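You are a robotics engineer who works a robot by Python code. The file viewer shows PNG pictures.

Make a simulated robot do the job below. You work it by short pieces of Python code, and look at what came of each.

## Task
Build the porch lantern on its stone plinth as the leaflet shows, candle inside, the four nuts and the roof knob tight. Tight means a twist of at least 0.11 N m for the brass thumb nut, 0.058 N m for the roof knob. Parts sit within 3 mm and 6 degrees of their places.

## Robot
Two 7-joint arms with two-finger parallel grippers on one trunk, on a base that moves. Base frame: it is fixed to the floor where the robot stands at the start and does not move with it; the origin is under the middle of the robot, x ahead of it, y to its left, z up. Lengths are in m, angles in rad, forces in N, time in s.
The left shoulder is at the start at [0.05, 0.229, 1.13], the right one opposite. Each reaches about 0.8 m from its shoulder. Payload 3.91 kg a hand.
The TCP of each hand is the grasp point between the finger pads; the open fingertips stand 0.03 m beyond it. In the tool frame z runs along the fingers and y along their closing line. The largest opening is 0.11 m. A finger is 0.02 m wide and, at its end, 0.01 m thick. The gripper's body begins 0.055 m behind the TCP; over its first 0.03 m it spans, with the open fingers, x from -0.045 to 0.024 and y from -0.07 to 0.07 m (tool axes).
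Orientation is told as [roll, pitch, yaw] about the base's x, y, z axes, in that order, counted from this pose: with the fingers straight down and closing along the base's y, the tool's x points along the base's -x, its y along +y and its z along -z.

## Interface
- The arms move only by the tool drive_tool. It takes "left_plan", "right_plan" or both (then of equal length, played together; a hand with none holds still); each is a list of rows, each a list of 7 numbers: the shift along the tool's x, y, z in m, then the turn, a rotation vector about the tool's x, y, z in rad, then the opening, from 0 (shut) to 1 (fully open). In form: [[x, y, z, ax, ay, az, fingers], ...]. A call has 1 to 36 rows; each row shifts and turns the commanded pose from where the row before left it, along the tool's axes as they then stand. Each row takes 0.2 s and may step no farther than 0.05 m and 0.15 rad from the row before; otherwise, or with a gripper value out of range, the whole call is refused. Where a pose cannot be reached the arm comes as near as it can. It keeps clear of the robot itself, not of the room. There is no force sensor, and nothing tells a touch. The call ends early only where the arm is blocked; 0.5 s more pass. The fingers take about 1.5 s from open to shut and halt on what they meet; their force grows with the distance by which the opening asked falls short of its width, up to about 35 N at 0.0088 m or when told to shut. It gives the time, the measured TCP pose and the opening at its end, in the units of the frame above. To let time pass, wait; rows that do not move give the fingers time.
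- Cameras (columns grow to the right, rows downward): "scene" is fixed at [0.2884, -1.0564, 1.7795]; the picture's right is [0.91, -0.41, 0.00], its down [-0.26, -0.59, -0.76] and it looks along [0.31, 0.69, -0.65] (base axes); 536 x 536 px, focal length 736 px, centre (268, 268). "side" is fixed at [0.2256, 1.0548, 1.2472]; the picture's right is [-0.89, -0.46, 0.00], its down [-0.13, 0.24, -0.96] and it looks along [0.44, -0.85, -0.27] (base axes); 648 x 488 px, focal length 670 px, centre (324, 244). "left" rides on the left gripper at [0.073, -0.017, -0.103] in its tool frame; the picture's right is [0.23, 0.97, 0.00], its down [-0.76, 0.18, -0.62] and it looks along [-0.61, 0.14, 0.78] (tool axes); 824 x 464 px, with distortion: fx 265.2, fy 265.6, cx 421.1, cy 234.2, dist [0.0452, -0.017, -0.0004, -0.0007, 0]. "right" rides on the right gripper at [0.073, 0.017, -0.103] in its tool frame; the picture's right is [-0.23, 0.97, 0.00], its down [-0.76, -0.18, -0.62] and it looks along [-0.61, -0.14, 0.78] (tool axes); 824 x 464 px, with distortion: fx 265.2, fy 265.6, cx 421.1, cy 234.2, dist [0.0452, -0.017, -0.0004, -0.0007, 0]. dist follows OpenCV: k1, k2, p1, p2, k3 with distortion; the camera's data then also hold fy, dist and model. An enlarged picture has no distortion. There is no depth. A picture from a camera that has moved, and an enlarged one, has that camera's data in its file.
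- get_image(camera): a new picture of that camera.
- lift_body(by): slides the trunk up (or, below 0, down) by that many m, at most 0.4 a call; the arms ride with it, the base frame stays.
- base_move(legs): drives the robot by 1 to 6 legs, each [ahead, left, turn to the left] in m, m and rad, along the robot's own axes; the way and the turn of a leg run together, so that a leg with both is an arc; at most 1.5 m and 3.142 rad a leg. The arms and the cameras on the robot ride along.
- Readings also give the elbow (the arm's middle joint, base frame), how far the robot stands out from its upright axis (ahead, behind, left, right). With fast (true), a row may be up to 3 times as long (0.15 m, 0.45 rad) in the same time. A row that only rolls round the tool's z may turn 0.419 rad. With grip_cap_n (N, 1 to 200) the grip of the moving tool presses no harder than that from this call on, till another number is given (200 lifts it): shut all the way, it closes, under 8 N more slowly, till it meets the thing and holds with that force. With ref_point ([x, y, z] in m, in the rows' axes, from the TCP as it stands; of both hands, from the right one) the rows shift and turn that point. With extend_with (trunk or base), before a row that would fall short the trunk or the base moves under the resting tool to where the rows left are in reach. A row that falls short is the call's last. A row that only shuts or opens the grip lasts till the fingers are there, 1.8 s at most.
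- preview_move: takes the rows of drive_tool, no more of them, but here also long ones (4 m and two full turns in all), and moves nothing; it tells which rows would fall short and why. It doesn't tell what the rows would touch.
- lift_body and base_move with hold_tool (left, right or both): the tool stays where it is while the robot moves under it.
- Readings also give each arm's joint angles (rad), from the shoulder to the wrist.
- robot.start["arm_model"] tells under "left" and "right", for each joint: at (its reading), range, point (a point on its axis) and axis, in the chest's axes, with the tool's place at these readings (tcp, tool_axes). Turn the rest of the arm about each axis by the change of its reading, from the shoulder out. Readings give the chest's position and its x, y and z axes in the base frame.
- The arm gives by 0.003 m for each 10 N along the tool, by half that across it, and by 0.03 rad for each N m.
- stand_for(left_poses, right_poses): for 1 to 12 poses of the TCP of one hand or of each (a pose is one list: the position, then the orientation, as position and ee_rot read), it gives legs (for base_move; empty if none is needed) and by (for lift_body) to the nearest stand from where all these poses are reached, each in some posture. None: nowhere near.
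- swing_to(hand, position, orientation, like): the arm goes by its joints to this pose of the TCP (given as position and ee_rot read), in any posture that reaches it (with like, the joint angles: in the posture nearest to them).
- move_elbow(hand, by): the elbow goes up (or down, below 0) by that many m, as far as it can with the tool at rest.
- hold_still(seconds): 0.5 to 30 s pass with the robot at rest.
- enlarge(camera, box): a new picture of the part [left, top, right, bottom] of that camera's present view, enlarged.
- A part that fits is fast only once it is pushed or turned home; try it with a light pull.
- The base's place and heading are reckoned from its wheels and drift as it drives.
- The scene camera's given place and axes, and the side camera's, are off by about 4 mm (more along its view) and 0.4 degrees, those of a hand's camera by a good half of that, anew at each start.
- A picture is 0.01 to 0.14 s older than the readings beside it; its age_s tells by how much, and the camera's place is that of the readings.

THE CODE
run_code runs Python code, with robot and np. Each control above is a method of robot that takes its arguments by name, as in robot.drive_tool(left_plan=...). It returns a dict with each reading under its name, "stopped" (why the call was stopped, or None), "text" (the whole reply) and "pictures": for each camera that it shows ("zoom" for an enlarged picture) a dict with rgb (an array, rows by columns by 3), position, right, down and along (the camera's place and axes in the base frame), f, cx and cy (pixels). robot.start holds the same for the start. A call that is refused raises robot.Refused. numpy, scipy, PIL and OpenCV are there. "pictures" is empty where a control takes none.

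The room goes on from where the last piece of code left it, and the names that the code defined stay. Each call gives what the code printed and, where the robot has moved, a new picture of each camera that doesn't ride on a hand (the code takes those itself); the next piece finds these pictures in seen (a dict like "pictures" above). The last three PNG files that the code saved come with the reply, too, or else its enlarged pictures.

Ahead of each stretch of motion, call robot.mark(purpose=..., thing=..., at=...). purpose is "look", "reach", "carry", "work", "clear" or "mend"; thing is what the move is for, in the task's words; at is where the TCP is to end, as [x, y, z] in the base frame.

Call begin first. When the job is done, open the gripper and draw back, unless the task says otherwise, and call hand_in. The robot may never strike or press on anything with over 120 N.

Request:
begin()

```text
The code runs in /workdir/runs/start0.
clock: 0.0
left_position: [0.3858, 0.1605, 1.0814]
left_ee_rot: [0.001, 0.0, 0.002]
left_grip_width: 0.1099
left_joint angles: [1.911, 0.775, -1.503, 1.974, -1.222, 1.751, -1.901]
left_elbow: [0.271, 0.4305, 1.2097]
right_position: [0.3546, -0.2197, 1.0874]
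right_ee_rot: [0.0, 0.0, 0.001]
right_grip_width: 0.1102
right_joint angles: [1.588, 0.932, -1.061, 2.103, -1.276, 2.011, -1.901]
right_elbow: [0.2468, -0.4679, 1.1448]
trunk travel left (down, up): [-0.35, 0.153]
robot x, y, heading: [-0.0032, -0.0003, -0.004]
stands out: [0.43, 0.295, 0.492, 0.536]
chest position: [-0.0002, -0.0003, 1.1305]
chest axes: [[1.0, 0.0, 0.0], [0.0, 1.0, 0.0], [0.0, 0.0, 1.0]]
at 0 s; pictures: scene, side
```

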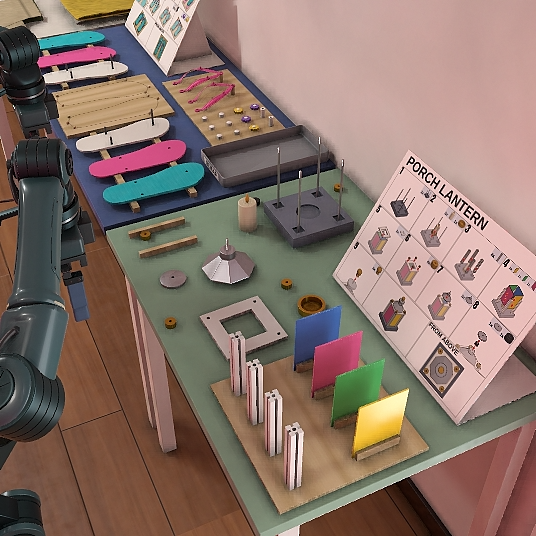

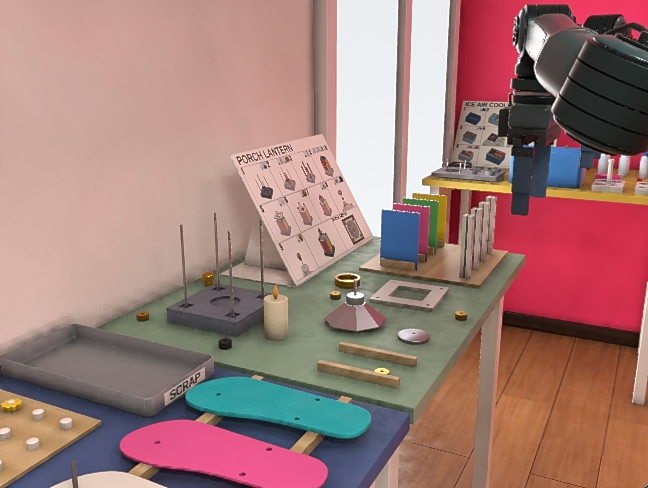

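```python
from PIL import Image
import cv2
print(robot.start.keys())
def save(p,name,scale=1):
    im=Image.fromarray(p['rgb'].astype(np.uint8))
    if scale!=1: im=im.resize((int(im.width*scale),int(im.height*scale)),Image.LANCZOS)
    im.save(name)
r=robot.enlarge(camera='scene',box=[325,140,536,430])
z=r['pictures']['zoom']; print({k:v for k,v in z.items() if k!='rgb'}, z['rgb'].shape)
save(z,'a.png')
r=robot.enlarge(camera='side',box=[225,125,385,290])
z=r['pictures']['zoom']; print({k:v for k,v in z.items() if k!='rgb'}, z['rgb'].shape)
save(z,'b.png')
print(robot.start['arm_model'])
```

```text
dict_keys(['stopped', 'text', 'clock', 'left_position', 'left_ee_rot', 'left_grip_width', 'left_joint angles', 'left_elbow', 'right_position', 'right_ee_rot', 'right_grip_width', 'right_joint angles', 'right_elbow', 'trunk travel left (down, up)', 'robot x, y, heading', 'stands out', 'chest position', 'chest axes', 'pictures', 'arm_model'])
{'position': array([ 0.2884, -1.0564,  1.7795]), 'right': array([ 0.9129, -0.4082,  0.    ]), 'down': array([-0.2647, -0.5921, -0.7611]), 'along': array([ 0.3107,  0.6948, -0.6486]), 'f': 1360.9, 'cx': 40.7, 'cy': 236.6, 'age_s': 0.079} (536, 536, 3)
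{'position': array([0.2256, 1.0548, 1.2472]), 'right': array([-0.8871, -0.4616,  0.    ]), 'down': array([-0.1258,  0.2418, -0.9621]), 'along': array([ 0.4441, -0.8535, -0.2726]), 'f': 1982.7, 'cx': 380.2, 'cy': 352.0, 'age_s': 0.079} (488, 648, 3)
{'left': {'at': [1.91183, 0.77423, -1.50238, 1.97379, -1.2226, 1.75109, -1.90031], 'range': [[-1.15192, 2.96706], [-0.40143, 2.56563], [-2.56563, 2.56563], [0.03491, 2.51327], [-2.86234, 2.86234], [-2.00713, 2.00713], [-3.00197, 3.00197]], 'point': [[0.05, 0.1646, 0.0], [0.05, 0.229, 0.0], [0.1127, 0.294, 0.0222], [0.2716, 0.4315, 0.0801], [0.3196, 0.3494, 0.1041], [0.3847, 0.1596, 0.1409], [0.3848, 0.1596, 0.0859]], 'axis': [[0.0, -1.0, 0.0], [-0.3345, 0.0, 0.9424], [-0.6738, -0.6991, -0.2392], [0.3788, -0.0489, -0.9242], [-0.3193, 0.9304, -0.1801], [0.9458, 0.3248, 0.0012], [-0.0014, 0.0004, 1.0]], 'slides': [False, False, False, False, False, False, False], 'tcp': [0.385, 0.1595, -0.0491], 'tool_axes': [[-1.0, -0.0013, -0.0014], [-0.0013, 1.0, -0.0004], [0.0014, -0.0004, -1.0]]}, 'right': {'at': [1.58895, 0.93183, -1.06203, 2.10277, -1.27601, 2.00992, -1.90136], 'range': [[-1.15192, 2.96706], [-0.40143, 2.56563], [-2.56563, 2.56563], [0.03491, 2.51327], [-2.86234, 2.86234], [-2.00713, 2.00713], [-3.00197, 3.00197]], 'point': [[0.05, -0.1646, 0.0], [0.05, -0.229, 0.0], [0.1055, -0.3037, 0.001], [0.2487, -0.4674, 0.0134], [0.2942, -0.3938, 0.0594], [0.3542, -0.2192, 0.1462], [0.3542, -0.2192, 0.0912]], 'axis': [[0.0, -1.0, 0.0], [0.0182, 0.0, -0.9998], [0.5962, -0.8027, 0.0109], [-0.4068, -0.2905, 0.8661], [0.294, 0.856, 0.4252], [-0.9458, 0.3247, 0.0001], [-0.0001, 0.0, -1.0]], 'slides': [False, False, False, False, False, False, False], 'tcp': [0.3541, -0.2192, -0.0438], 'tool_axes': [[-1.0, 0.0002, 0.0001], [0.0002, 1.0, 0.0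], [-0.0001, 0.0, -1.0]]}}
at 0 s; pictures: a.png, b.png
```

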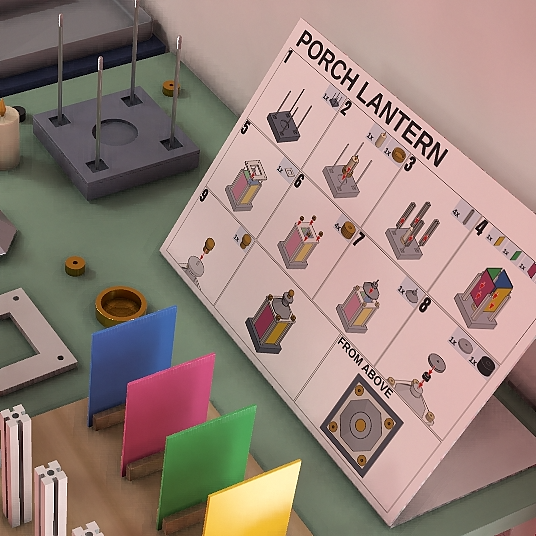

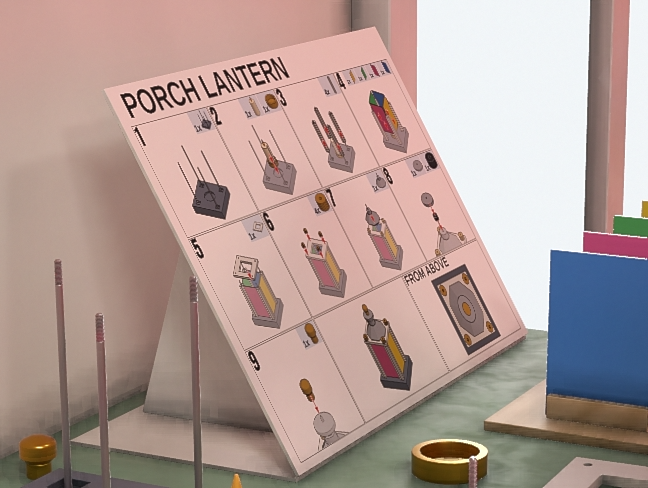

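```python
def zoom(cam,box):
    return robot.enlarge(camera=cam,box=list(map(float,box)))['pictures']['zoom']
def mosaic(cam,box,n=2,W=None):
    # returns a 6x mosaic of region
    pass
S0=robot.start['pictures']; print(S0.keys())
def big(cam,box,scale=6):
    l,t,r,b=box
    base=S0[cam] if cam in S0 else None
    H,W=base['rgb'].shape[:2]
    out=np.zeros((int((b-t)*scale),int((r-l)*scale),3),np.uint8)
    tw,th=W/scale,H/scale
    y=t
    while y<b:
        x=l
        while x<r:
            x0=min(x,W-tw);y0=min(y,H-th)
            z=zoom(cam,[x0,y0,x0+tw,y0+th])
            s=z['f']/base['f']
            # pixel u_base -> z: (u-cx)*s+z.cx ; out: (u-l)*scale
            A=np.array([[scale/s,0,(base['cx']-z['cx']/s-l)*scale],[0,scale/s,(base['cy']-z['cy']/s-t)*scale]])
            w=cv2.warpAffine(z['rgb'].astype(np.uint8),A,(out.shape[1],out.shape[0]),flags=cv2.INTER_CUBIC,borderMode=cv2.BORDER_REPLICATE)
            m=cv2.warpAffine(np.ones(z['rgb'].shape[:2],np.uint8),A,(out.shape[1],out.shape[0]),flags=cv2.INTER_NEAREST)
            out[m>0]=w[m>0]
            x+=tw-1
        y+=th-1
    return out
L1=big('scene',[325,140,536,430])
print(L1.shape)
src=np.float32([[407.5,149],[560,261],[457,424],[332,276]])
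src=(src-np.float32([325,140]))*6
M=cv2.getPerspectiveTransform(np.float32(src),np.float32([[0,0],[1600,0],[1600,1300],[0,1300]]))
Image.fromarray(cv2.warpPerspective(L1,M,(1600,1300),flags=cv2.INTER_CUBIC)).save('a.png')
L2=big('side',[225,125,385,290])
src=np.float32([[230.5,154.5],[322.5,134],[374,238],[296,286]])
src=(src-np.float32([225,125]))*6
M=cv2.getPerspectiveTransform(np.float32(src),np.float32([[0,0],[1600,0],[1600,1300],[0,1300]]))
Image.fromarray(cv2.warpPerspective(L2,M,(1600,1300),flags=cv2.INTER_CUBIC)).save('b.png')
```

```text
dict_keys(['scene', 'right', 'left', 'side'])
(1740, 1266, 3)
at 0 s; pictures: a.png, b.png
```

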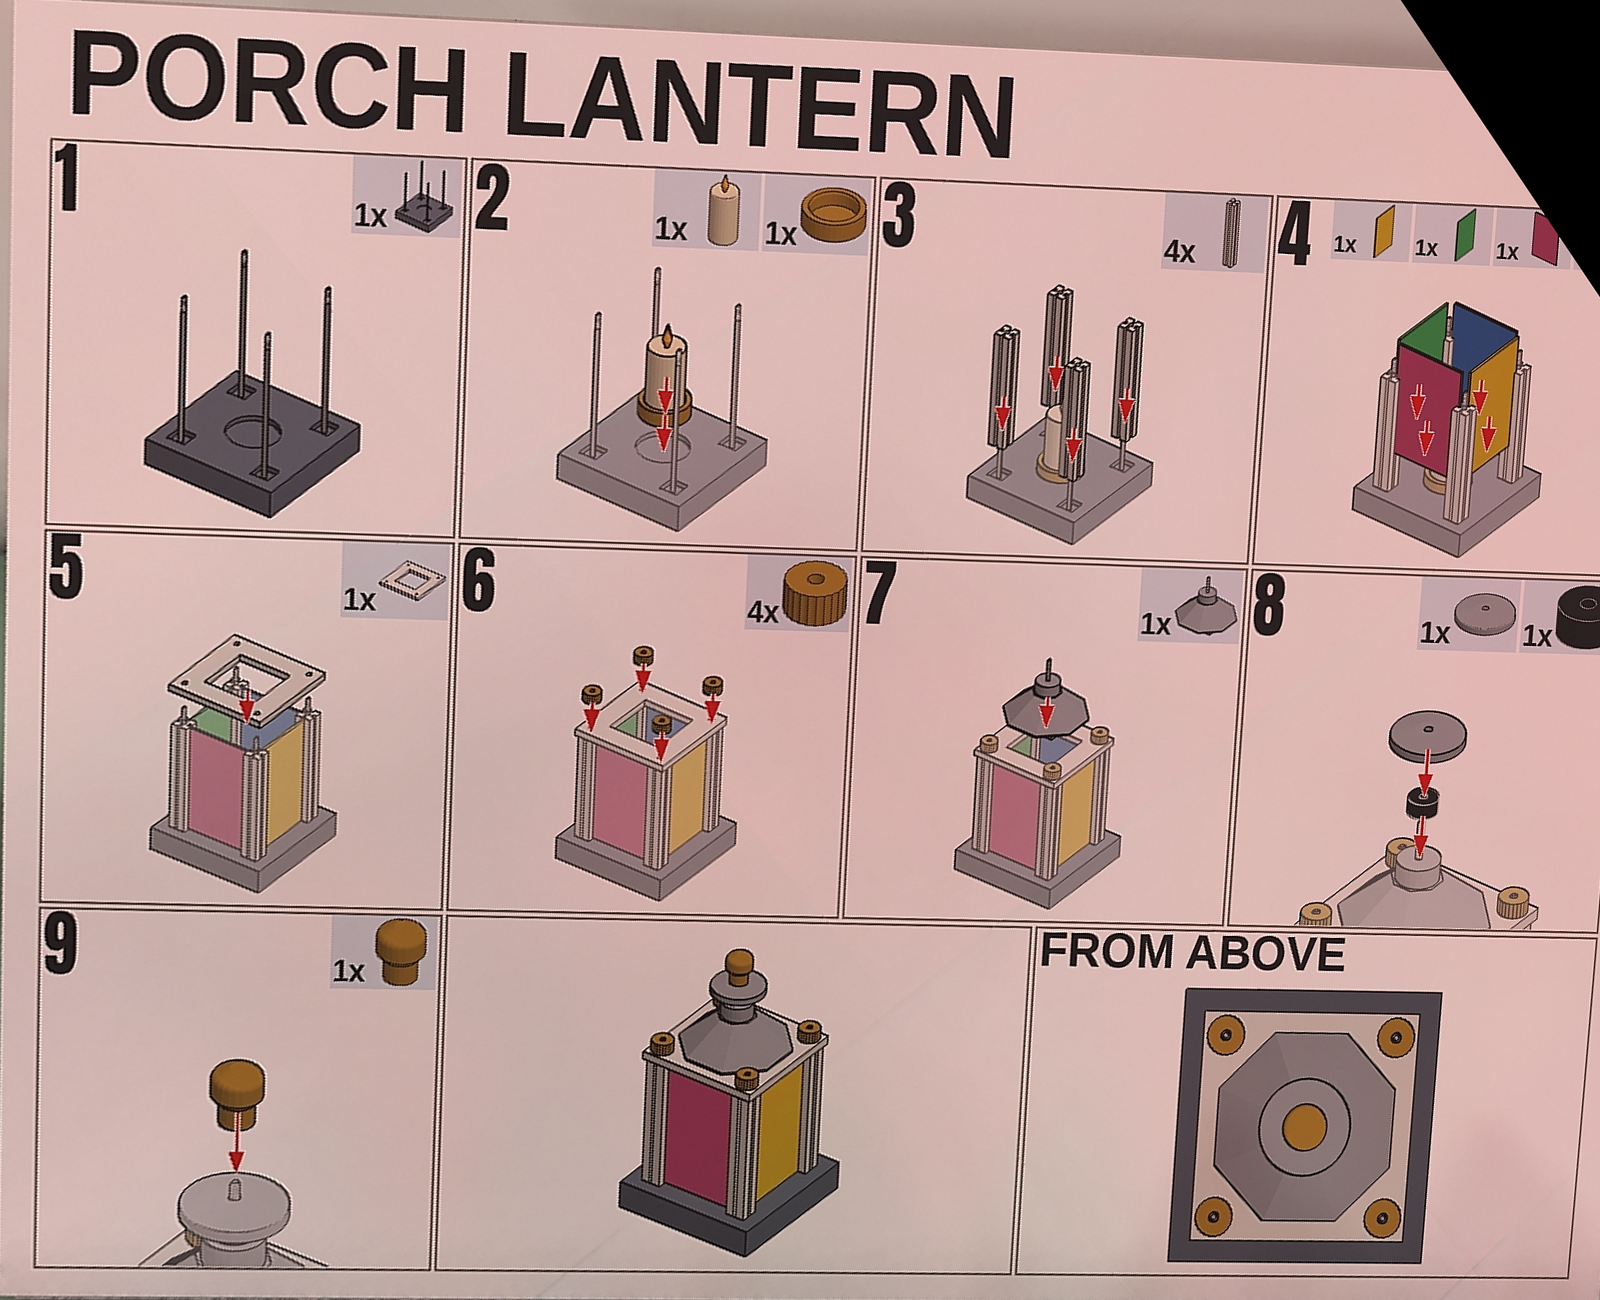

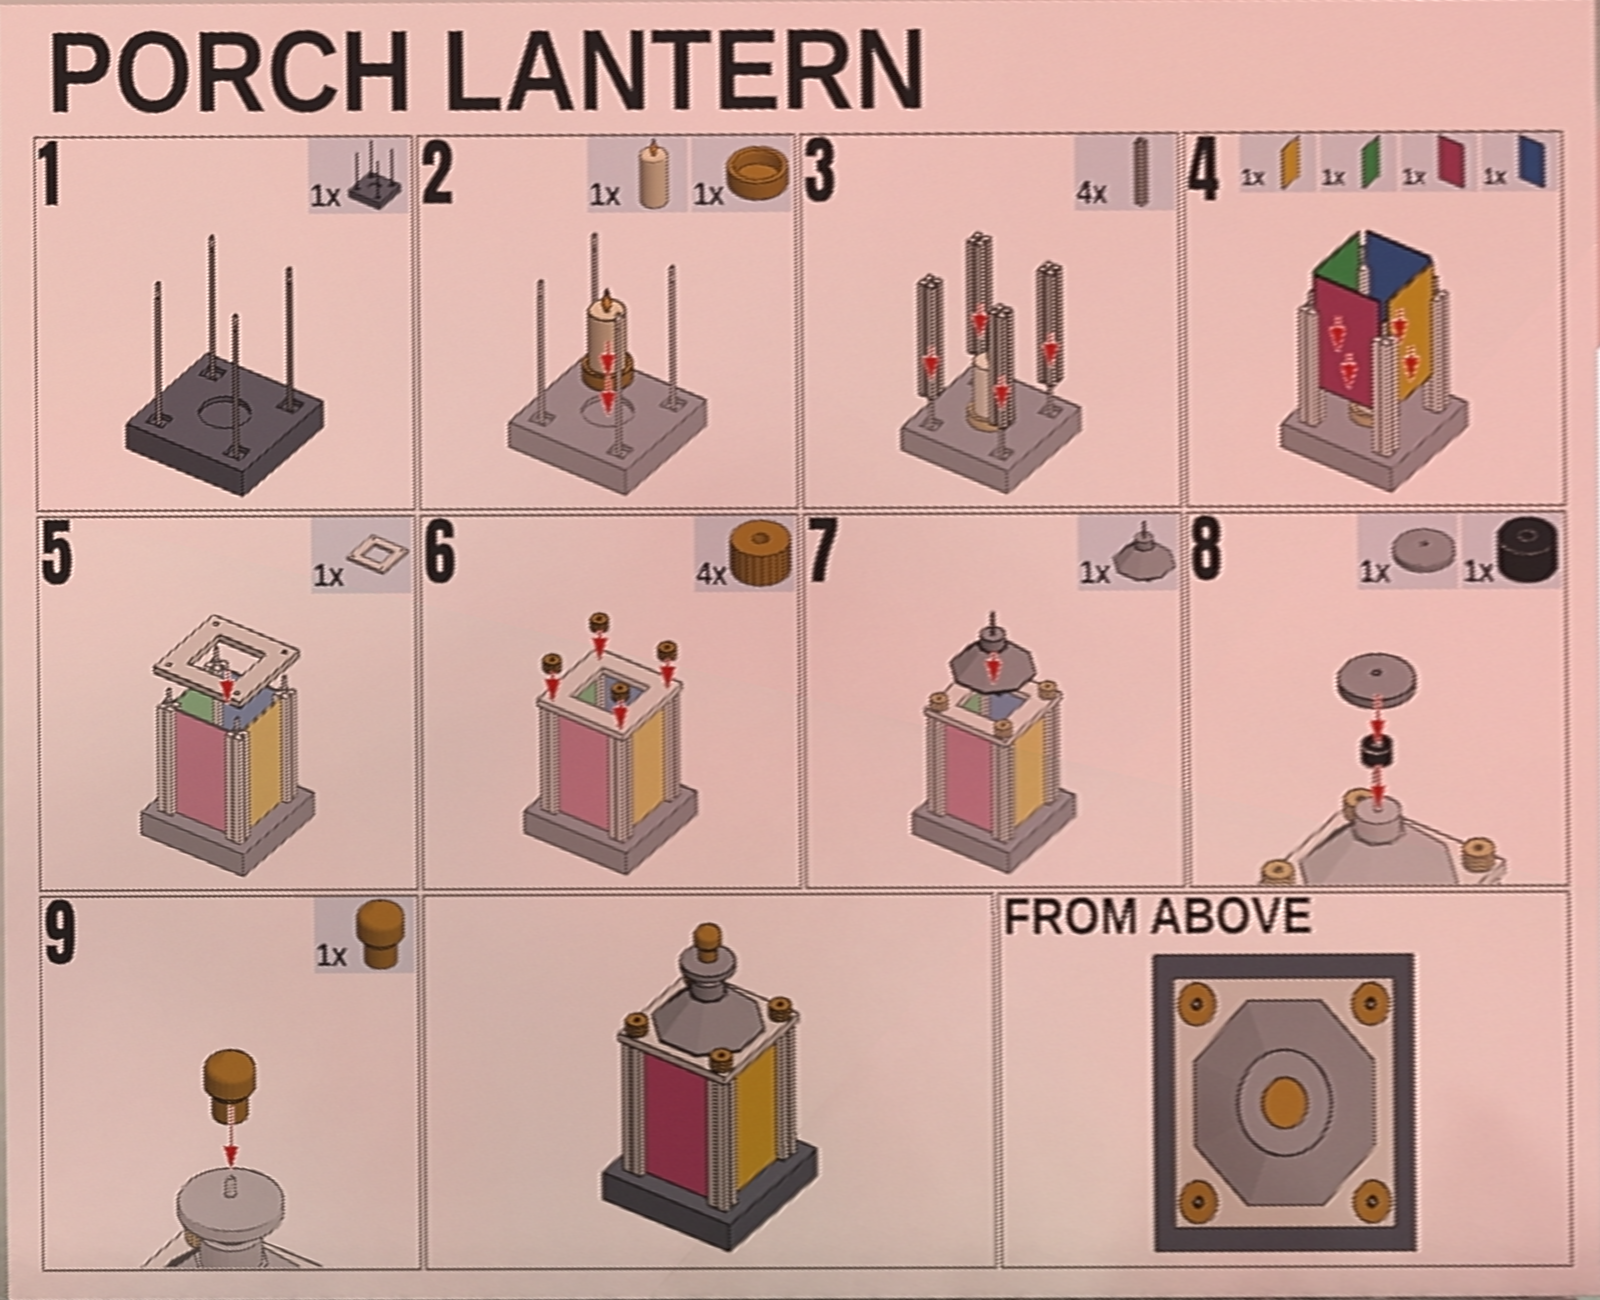

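```python
T1=big('scene',[115,125,375,360])
Image.fromarray(T1).save('a.png')
T2=big('scene',[195,290,435,520])
Image.fromarray(T2).save('b.png')
T3=big('side',[120,185,520,410],scale=6)
Image.fromarray(T3).resize((2000,1125),Image.LANCZOS).save('c.png')
```

```text
at 0 s; pictures: a.png, b.png, c.png
```

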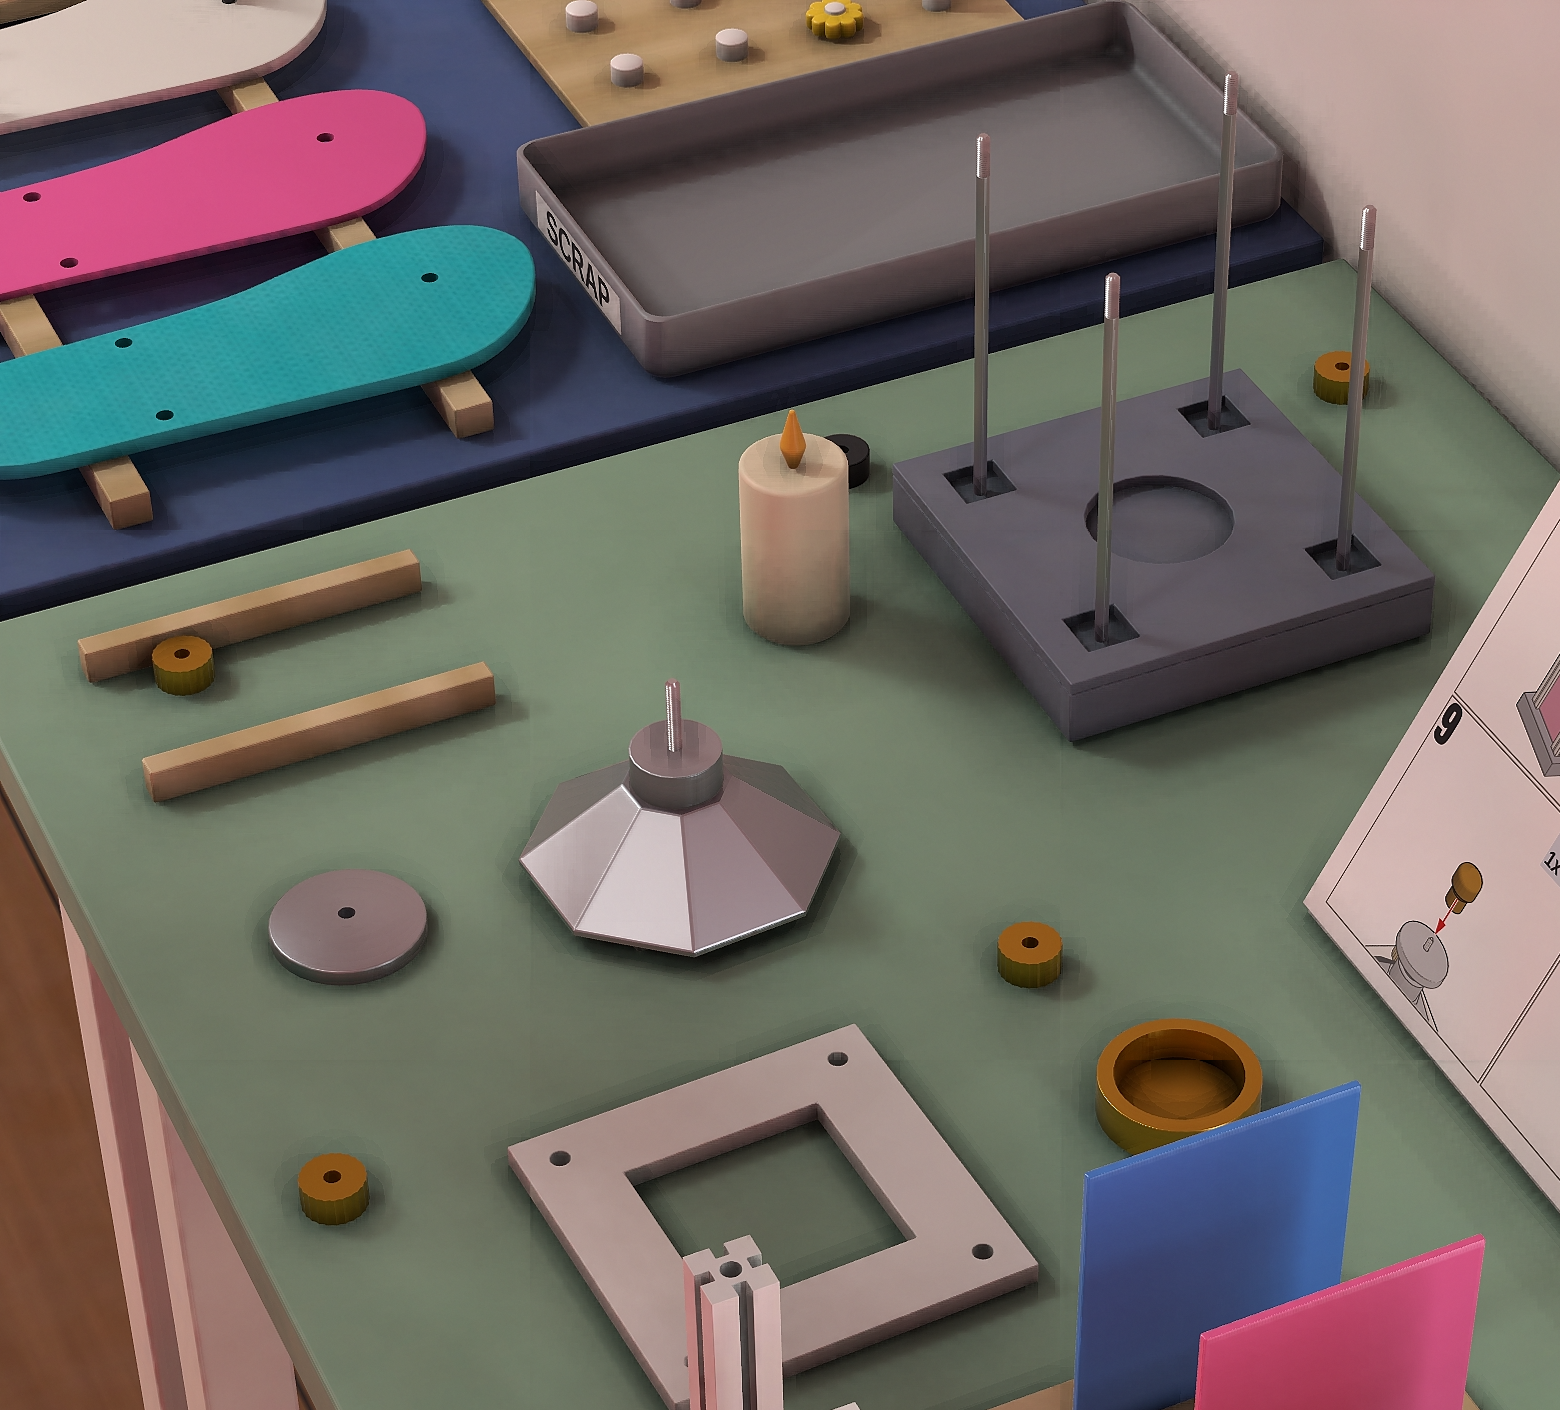

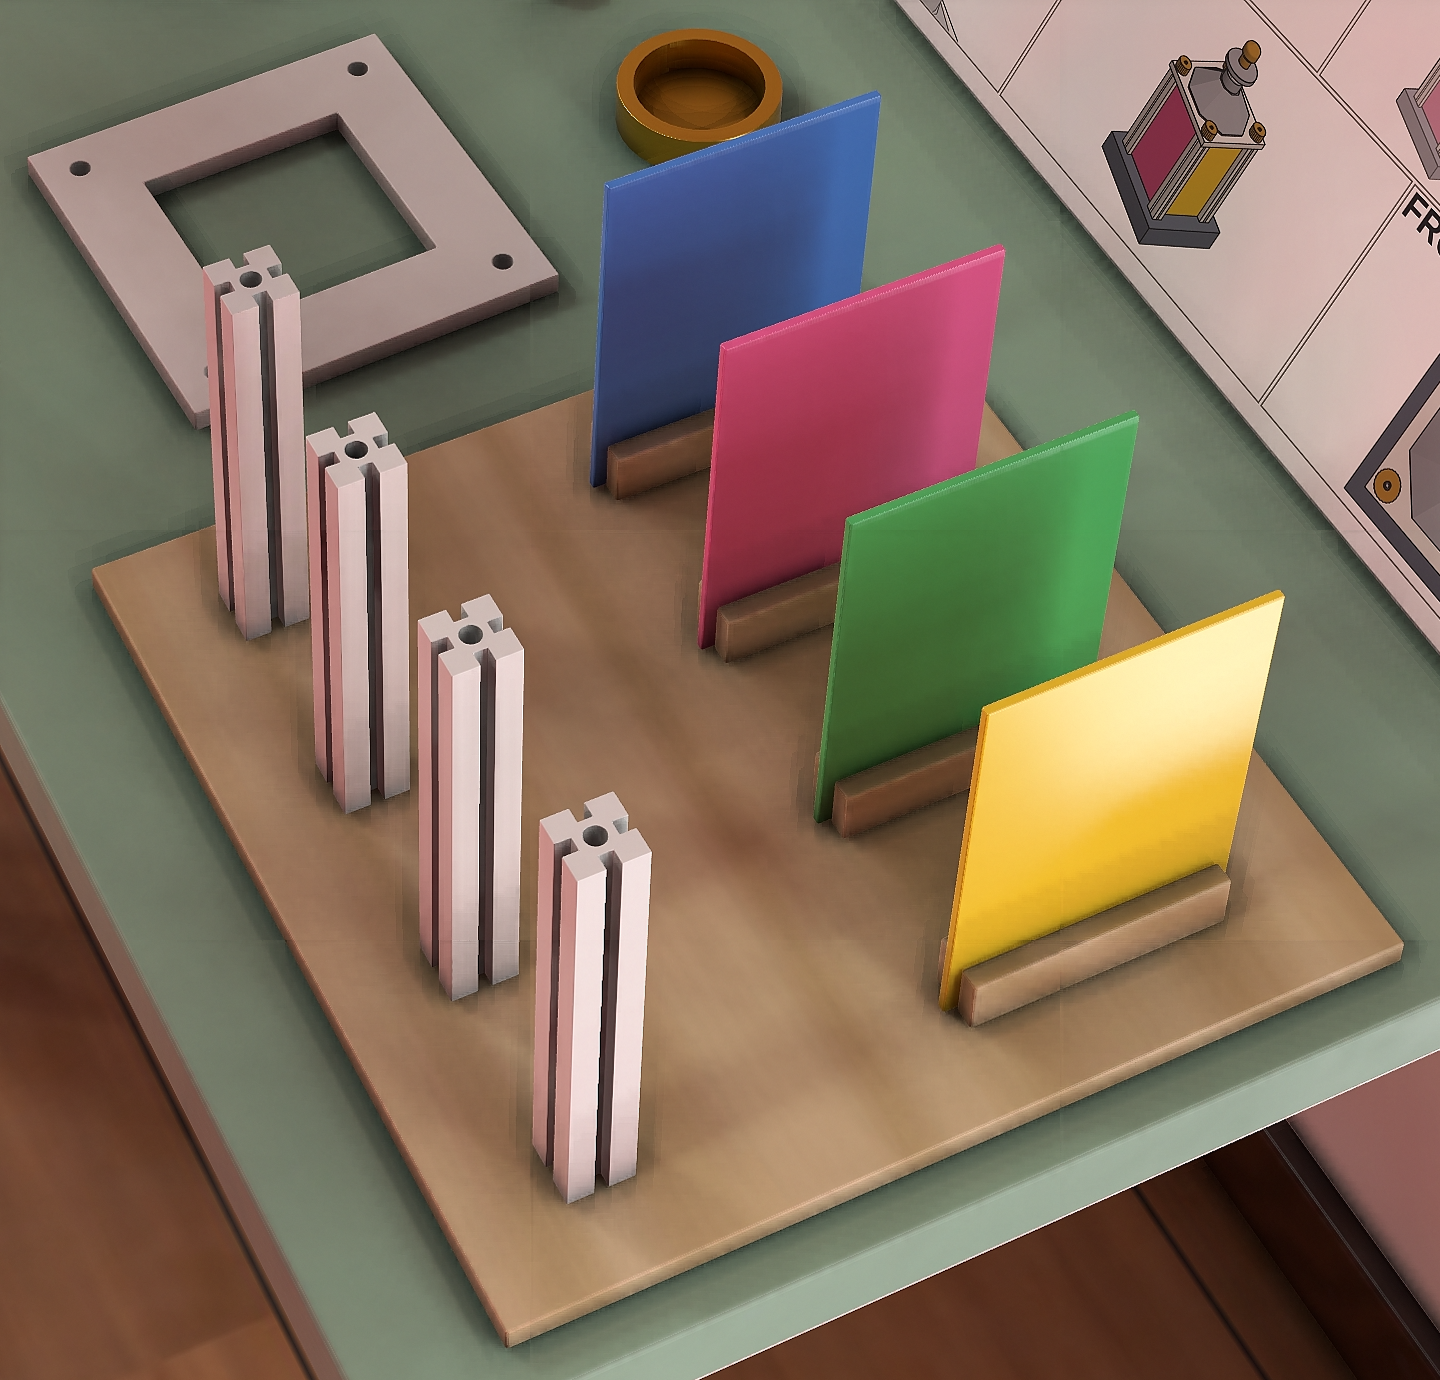

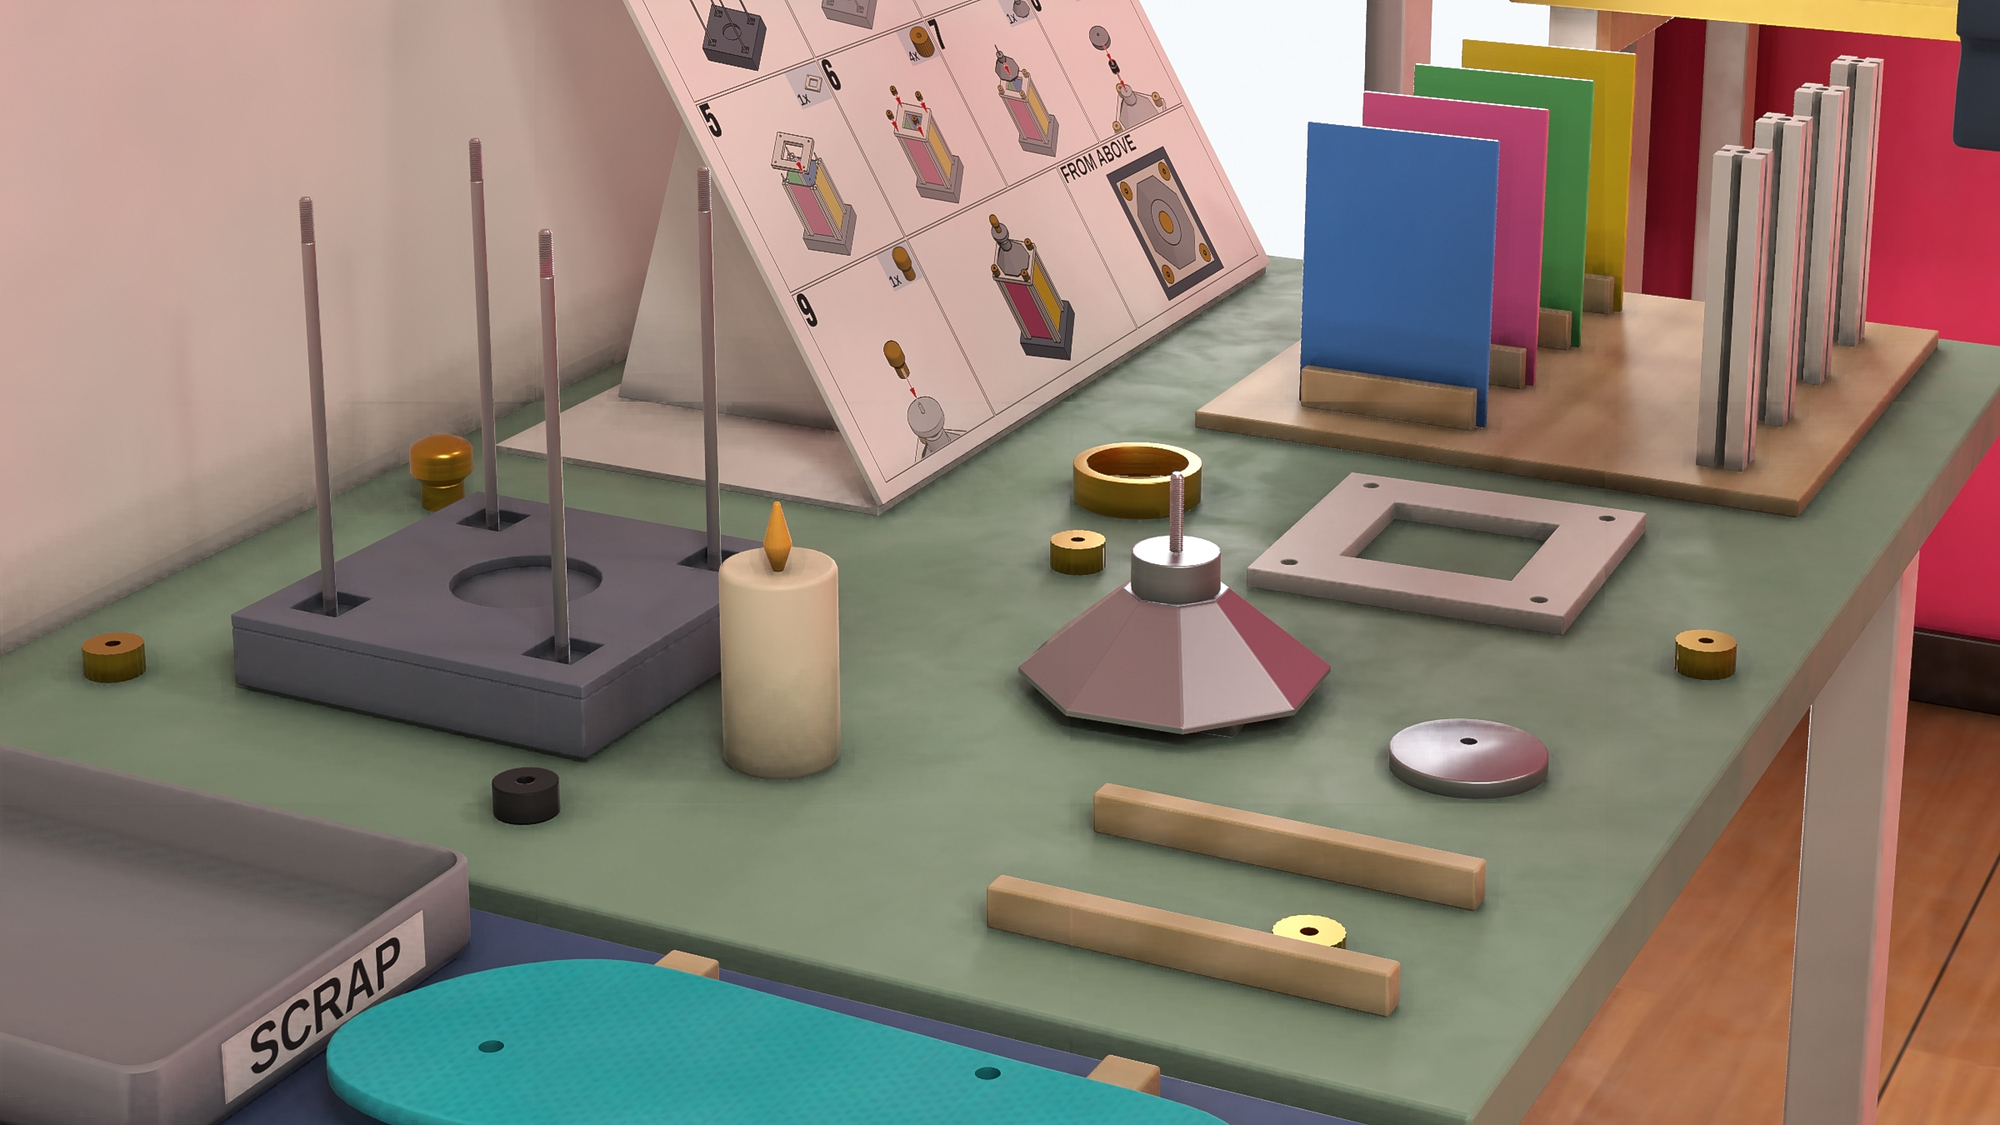

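```python
for c in ['left','right']:
    p=robot.get_image(camera=c)['pictures'][c]
    print({k:v for k,v in p.items() if k!='rgb'})
    save(p,c+'.png',2)
print({k:v for k,v in S0['scene'].items() if k!='rgb'})
print({k:v for k,v in S0['side'].items() if k!='rgb'})
```

```text
{'position': array([0.312 , 0.1432, 1.1838]), 'right': array([-2.288e-01,  9.734e-01, -6.000e-04]), 'down': array([0.7603, 0.179 , 0.6244]), 'along': array([ 0.608 ,  0.1424, -0.7811]), 'f': 265.2, 'cx': 421.1, 'cy': 234.2, 'fy': 265.6, 'dist': array([ 0.0452, -0.017 , -0.0004, -0.0007,  0.    ]), 'model': 'radial', 'age_s': 0.097}
{'position': array([ 0.2805, -0.2021,  1.1905]), 'right': array([ 0.2263,  0.974 , -0.0011]), 'down': array([ 0.7616, -0.1762,  0.6236]), 'along': array([ 0.6073, -0.142 , -0.7818]), 'f': 265.2, 'cx': 421.1, 'cy': 234.2, 'fy': 265.6, 'dist': array([ 0.0452, -0.017 , -0.0004, -0.0007,  0.    ]), 'model': 'radial', 'age_s': 0.107}
{'position': array([ 0.2884, -1.0564,  1.7795]), 'right': array([ 0.9129, -0.4082,  0.    ]), 'down': array([-0.2647, -0.5921, -0.7611]), 'along': array([ 0.3107,  0.6948, -0.6486]), 'f': 736.3, 'cx': 268.0, 'cy': 268.0, 'age_s': 0.079}
{'position': array([0.2256, 1.0548, 1.2472]), 'right': array([-0.8871, -0.4616,  0.    ]), 'down': array([-0.1258,  0.2418, -0.9621]), 'along': array([ 0.4441, -0.8535, -0.2726]), 'f': 670.4, 'cx': 324.0, 'cy': 244.0, 'age_s': 0.079}
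at 0 s; pictures: left.png, right.png
```

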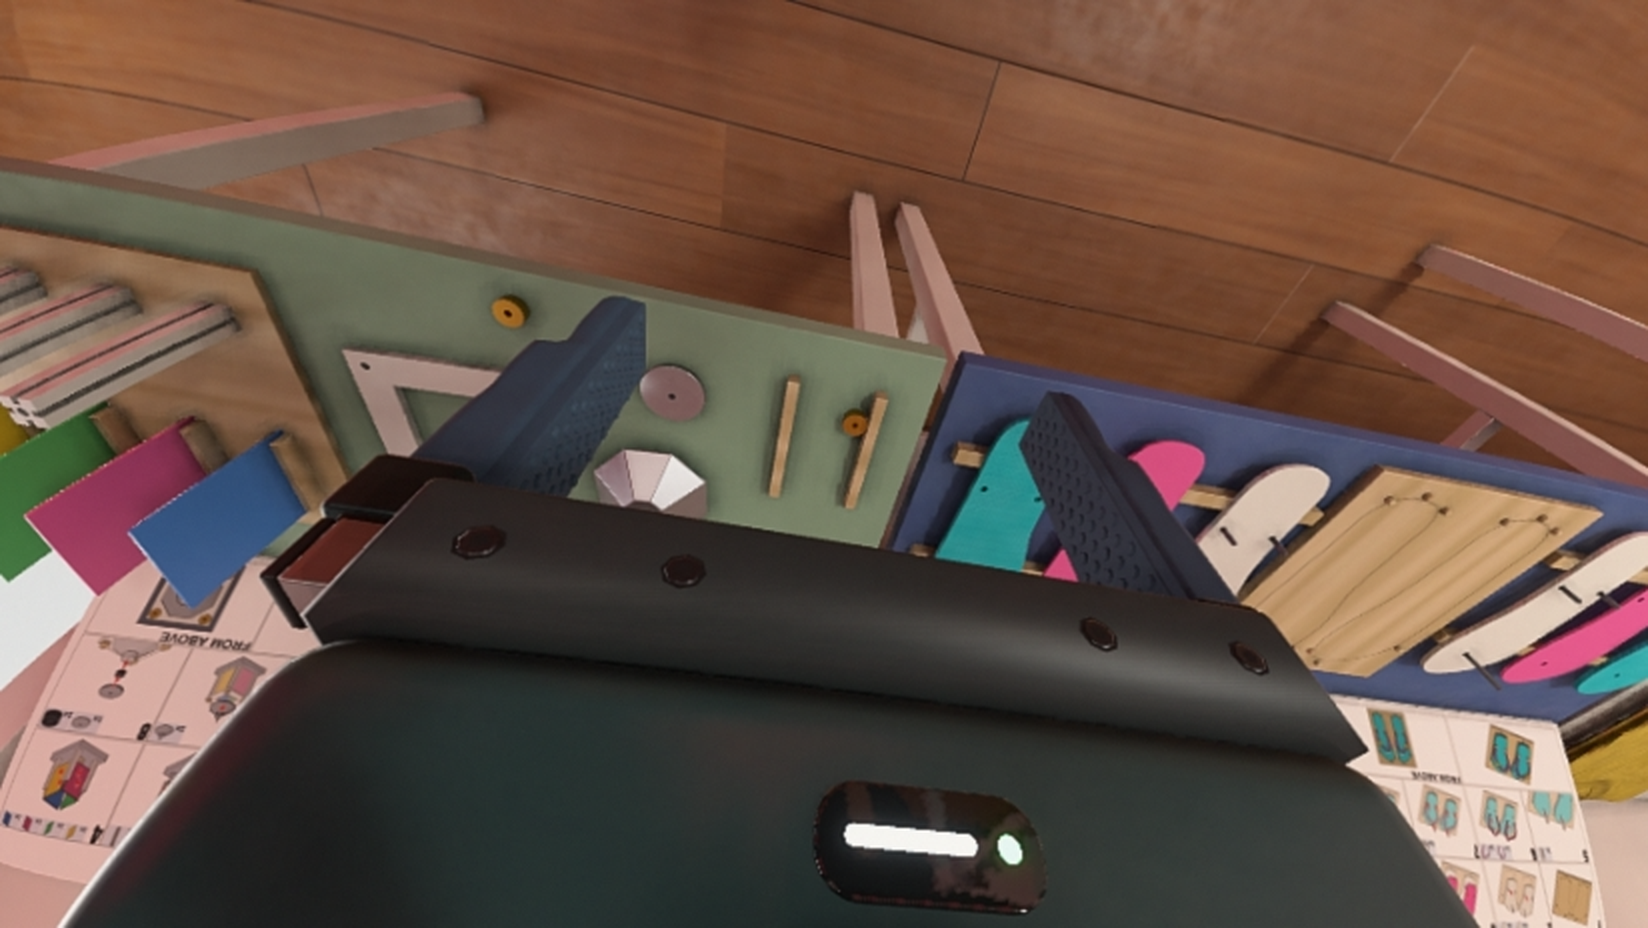

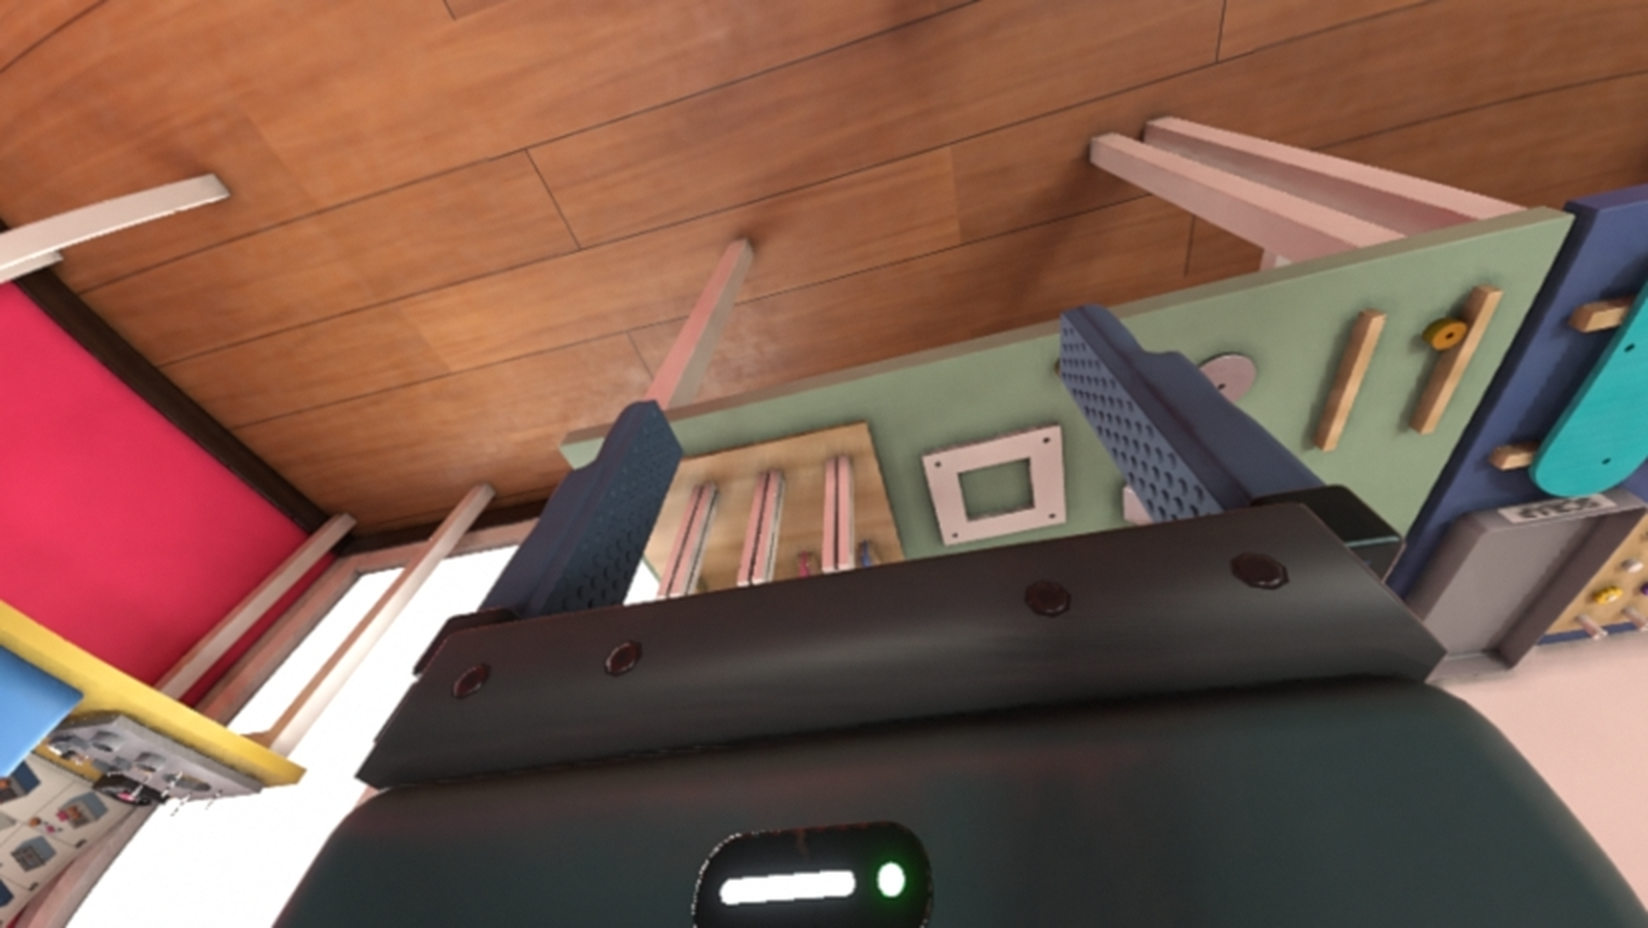

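```python
np.set_printoptions(precision=4,suppress=True,linewidth=160)
from scipy.spatial.transform import Rotation as Rot
from scipy.optimize import least_squares
def ray(c,u,v):
    x=(u-c['cx'])/c['f'];y=(v-c['cy'])/c.get('fy',c['f'])
    if 'dist' in c:
        p=cv2.undistortPoints(np.array([[[x,y]]],float),np.eye(3),np.array(c['dist'],float))[0,0];x,y=p
    d=c['right']*x+c['down']*y+c['along'];return c['position'],d/np.linalg.norm(d)
def tri(rays):
    A=np.zeros((3,3));b=np.zeros(3)
    for o,d in rays:
        M=np.eye(3)-np.outer(d,d);A+=M;b+=M@o
    p=np.linalg.solve(A,b)
    return p,[np.linalg.norm(np.cross(p-o,d)) for o,d in rays]
def onz(r,z):
    o,d=r;return o+d*(z-o[2])/d[2]
t1=lambda u,v:(u/6+115,v/6+125)
t2=lambda u,v:(u/6+195,v/6+290)
t3=lambda u,v:(u/5+120,v/5+185)
C={'rodA':(t1(983,135),t3(545,230)),'rodB':(t1(1231,74),t3(306,197)),'rodC':(t1(1113,274),t3(704,168)),'rodD':(t1(1368,207),t3(475,139)),
'flame':(t1(792,410),t3(777,502)),'stud':(t1(672,681),t3(1177,472)),'disc':(t1(346,912),t3(1468,741)),
'nut1':(t1(182,653),t3(1309,931)),'nut2':(t1(332,1176),t3(1705,640)),'nut3':(t1(1030,942),t3(1077,539)),'nut4':(t1(1342,366),t3(113,643)),
'fh1':(t1(560,1158),t3(1538,600)),'fh2':(t1(837,1058),t3(1289,562)),'fh3':(t1(982,1251),t3(1371,485)),
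'spacer':(t1(847,450),t3(526,780)),'plA':(t1(893,465),t3(583,686)),'plB':(t1(1241,369),t3(232,616)),'plD':(t1(1434,577),t3(477,492)),
'recess':(t1(1160,519),t3(526,581)),'cup':(t1(1179,1076),t3(1138,461)),
'post1':(t2(250,279),t3(1743,151)),'post2':(t2(355,449),t3(1783,118)),'post3':(t2(470,634),t3(1821,87)),'post4':(t2(595,835),t3(1857,59)),
'blueN':(t2(606,185),t3(1499,140)),'blueF':(t2(879,94),t3(1308,122)),'pinkN':(t2(722,346),t3(1549,109)),'pinkF':(t2(1003,247),t3(1364,92)),
'greenN':(t2(847,519),t3(1594,80)),'greenF':(t2(1137,413),t3(1415,64)),'yelN':(t2(984,710),t3(1636,53)),'yelF':(t2(1282,593),t3(1463,40)),
'brdNL':(t2(92,570),t3(1799,501)),'brdNR':(t2(508,1335),t3(1938,331)),
'fc1':(t1(508,1149),t3(1564,618)),'fc2':(t1(855,1024),t3(1247,567)),'fc3':(t1(1038,1267),t3(1352,473)),
'leafL':(t1(1304,903),t3(881,509)),
}
P0={}
for k,(a,b) in C.items():
    p,e=tri([ray(S0['scene'],*a),ray(S0['side'],*b)]);P0[k]=p;print(k,p,round(e[0]*2000,1))
```

```text
rodA [0.8629 0.1702 0.9628] 3.1
rodB [0.962  0.1718 0.9629] 3.2
rodC [0.8649 0.0702 0.9627] 2.0
rodD [0.9638 0.0724 0.9629] 2.5
flame [0.7826 0.157  0.8761] 3.1
stud [0.6898 0.0405 0.866 ] 3.2
disc [0.5738 0.0548 0.793 ] 3.2
nut1 [0.5648 0.2138 0.7948] 4.0
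nut2 [ 0.5283 -0.0673  0.795 ] 2.3
nut3 [ 0.7776 -0.0565  0.7954] 2.2
nut4 [1.0362 0.2039 0.7959] 2.5
fh1 [ 0.598  -0.0859  0.7918] 2.1
fh2 [ 0.6971 -0.0794  0.7922] 2.0
fh3 [ 0.7031 -0.1792  0.7924] 1.4
spacer [0.8351 0.2318 0.795 ] 2.1
plA [0.838  0.1931 0.8128] 3.5
plB [0.9865 0.1963 0.8127] 2.3
plD [0.9891 0.0477 0.8129] 2.5
recess [0.9137 0.1204 0.8131] 2.5
cup [ 0.7912 -0.1404  0.8004] 2.2
post1 [ 0.582  -0.2775  0.9271] 1.3
post2 [ 0.5836 -0.3451  0.9273] 1.3
post3 [ 0.585  -0.4133  0.9277] 0.9
post4 [ 0.5863 -0.4812  0.928 ] 0.1
blueN [ 0.6879 -0.2779  0.9202] 1.1
blueF [ 0.7749 -0.2755  0.9193] 1.4
pinkN [ 0.6891 -0.3458  0.9204] 0.4
pinkF [ 0.7762 -0.3434  0.9197] 0.6
greenN [ 0.6905 -0.4132  0.9207] 0.0
greenF [ 0.7777 -0.4113  0.92  ] 0.3
yelN [ 0.692  -0.4813  0.9207] 0.1
yelF [ 0.779  -0.4789  0.9196] 0.7
brdNL [ 0.5416 -0.2442  0.7916] 0.3
brdNR [ 0.5477 -0.5179  0.7921] 1.2
fc1 [ 0.5842 -0.0747  0.7911] 1.6
fc2 [ 0.7091 -0.0666  0.7922] 2.3
fc3 [ 0.7165 -0.1919  0.7916] 1.6
leafL [ 0.8745 -0.0697  0.7883] 0.9
at 0 s; pictures: none, as the robot has not moved
```

```python
pl=S0['left'];pr=S0['right']
for n,uv in dict(gl1=(852,195),gl2=(872,195),gr1=(480,95),gr2=(484,120),b1=(897,207),b2=(917,207)).items():
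    print('L',n,onz(ray(pl,uv[0]/2,uv[1]/2),0))
for n,uv in dict(gr1=(728,243),gr2=(748,240),gr3=(752,258),gl1=(1092,140),gl2=(1092,160),gl3=(1110,133),b=(1150,120),grfar=(485,488)).items():
    print('R',n,onz(ray(pr,uv[0]/2,uv[1]/2),0))
sc=S0['scene'];sd=S0['side']
print('table corners',onz(ray(sc,106,232),0.783),onz(ray(sc,*t1(1342,259)),0.783),onz(ray(sc,263,532),0.783),onz(ray(sd,*t3(1468,1118)),0.783))
print('knob',onz(ray(sd,*t3(441,448)),0.783+0.029))
print('leaflet',tri([ray(sc,407.5,149),ray(sd,230.5,154.5)]),onz(ray(sc,457,424),0.785), onz(ray(sd,*t3(497,445)),0.785))
print('rails',[onz(ray(sc,*t1(*p)),0.795) for p in [(80,640),(86,655),(412,550),(420,565),(143,760),(152,773),(487,661),(495,676)]])
Image.fromarray(big('scene',[0,0,180,536],scale=3)).save('a.png')
for poses in [[[0.963,0.172,0.96,0,0,0],[0.963,0.072,0.96,0,0,0],[1.036,0.204,0.81,0,0,0],[0.963,0.172,1.09,0,0,0]]]:
    print(robot.stand_for(left_poses=poses)['text'])
    print(robot.stand_for(right_poses=poses)['text'])
```

```text
L gl1 [0.5455 0.2178 0.    ]
L gl2 [0.5364 0.2569 0.    ]
L gr1 [ 0.5477 -0.4702 -0.    ]
L gr2 [ 0.5862 -0.4703  0.    ]
L b1 [0.5458 0.3122 0.    ]
L b2 [0.5366 0.3519 0.    ]
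R gr1 [ 0.5533 -0.5164  0.    ]
R gr2 [ 0.557  -0.4729  0.    ]
R gr3 [ 0.5936 -0.4769  0.    ]
R gl1 [0.5377 0.2235 0.    ]
R gl2 [0.5718 0.2258 0.    ]
R gl3 [0.534  0.2554 0.    ]
R b [0.5303 0.3252 0.    ]
R grfar [ 1.0424 -1.4467  0.    ]
table corners [0.4885 0.2696 0.783 ] [1.0817 0.2882 0.783 ] [ 0.5151 -0.5316  0.783 ] [0.4944 0.274  0.783 ]
knob [1.039  0.0061 0.812 ]
leaflet (array([ 1.0212, -0.0643,  1.0497]), [np.float64(0.0013673676535032385), np.float64(0.0013673676535032504)]) [ 0.8888 -0.4859  0.785 ] [ 1.0703 -0.0736  0.785 ]
rails [array([0.531 , 0.2349, 0.795 ]), array([0.5306, 0.2253, 0.795 ]), array([0.6597, 0.2377, 0.795 ]), array([0.6593, 0.2276, 0.795 ]), array([0.5322, 0.1585, 0.795 ]), array([0.533 , 0.1502, 0.795 ]), array([0.6623, 0.1625, 0.795 ]), array([0.6619, 0.153 , 0.795 ])]
legs: [[0.3, 0.0, 0.0], [0.0, 0.0, -0.524]]
by: -0.1
legs: [[0.3, 0.0, 0.0], [0.0, 0.0, 1.571]]
by: 0.0
at 0 s; pictures: scene, side, a.png
```

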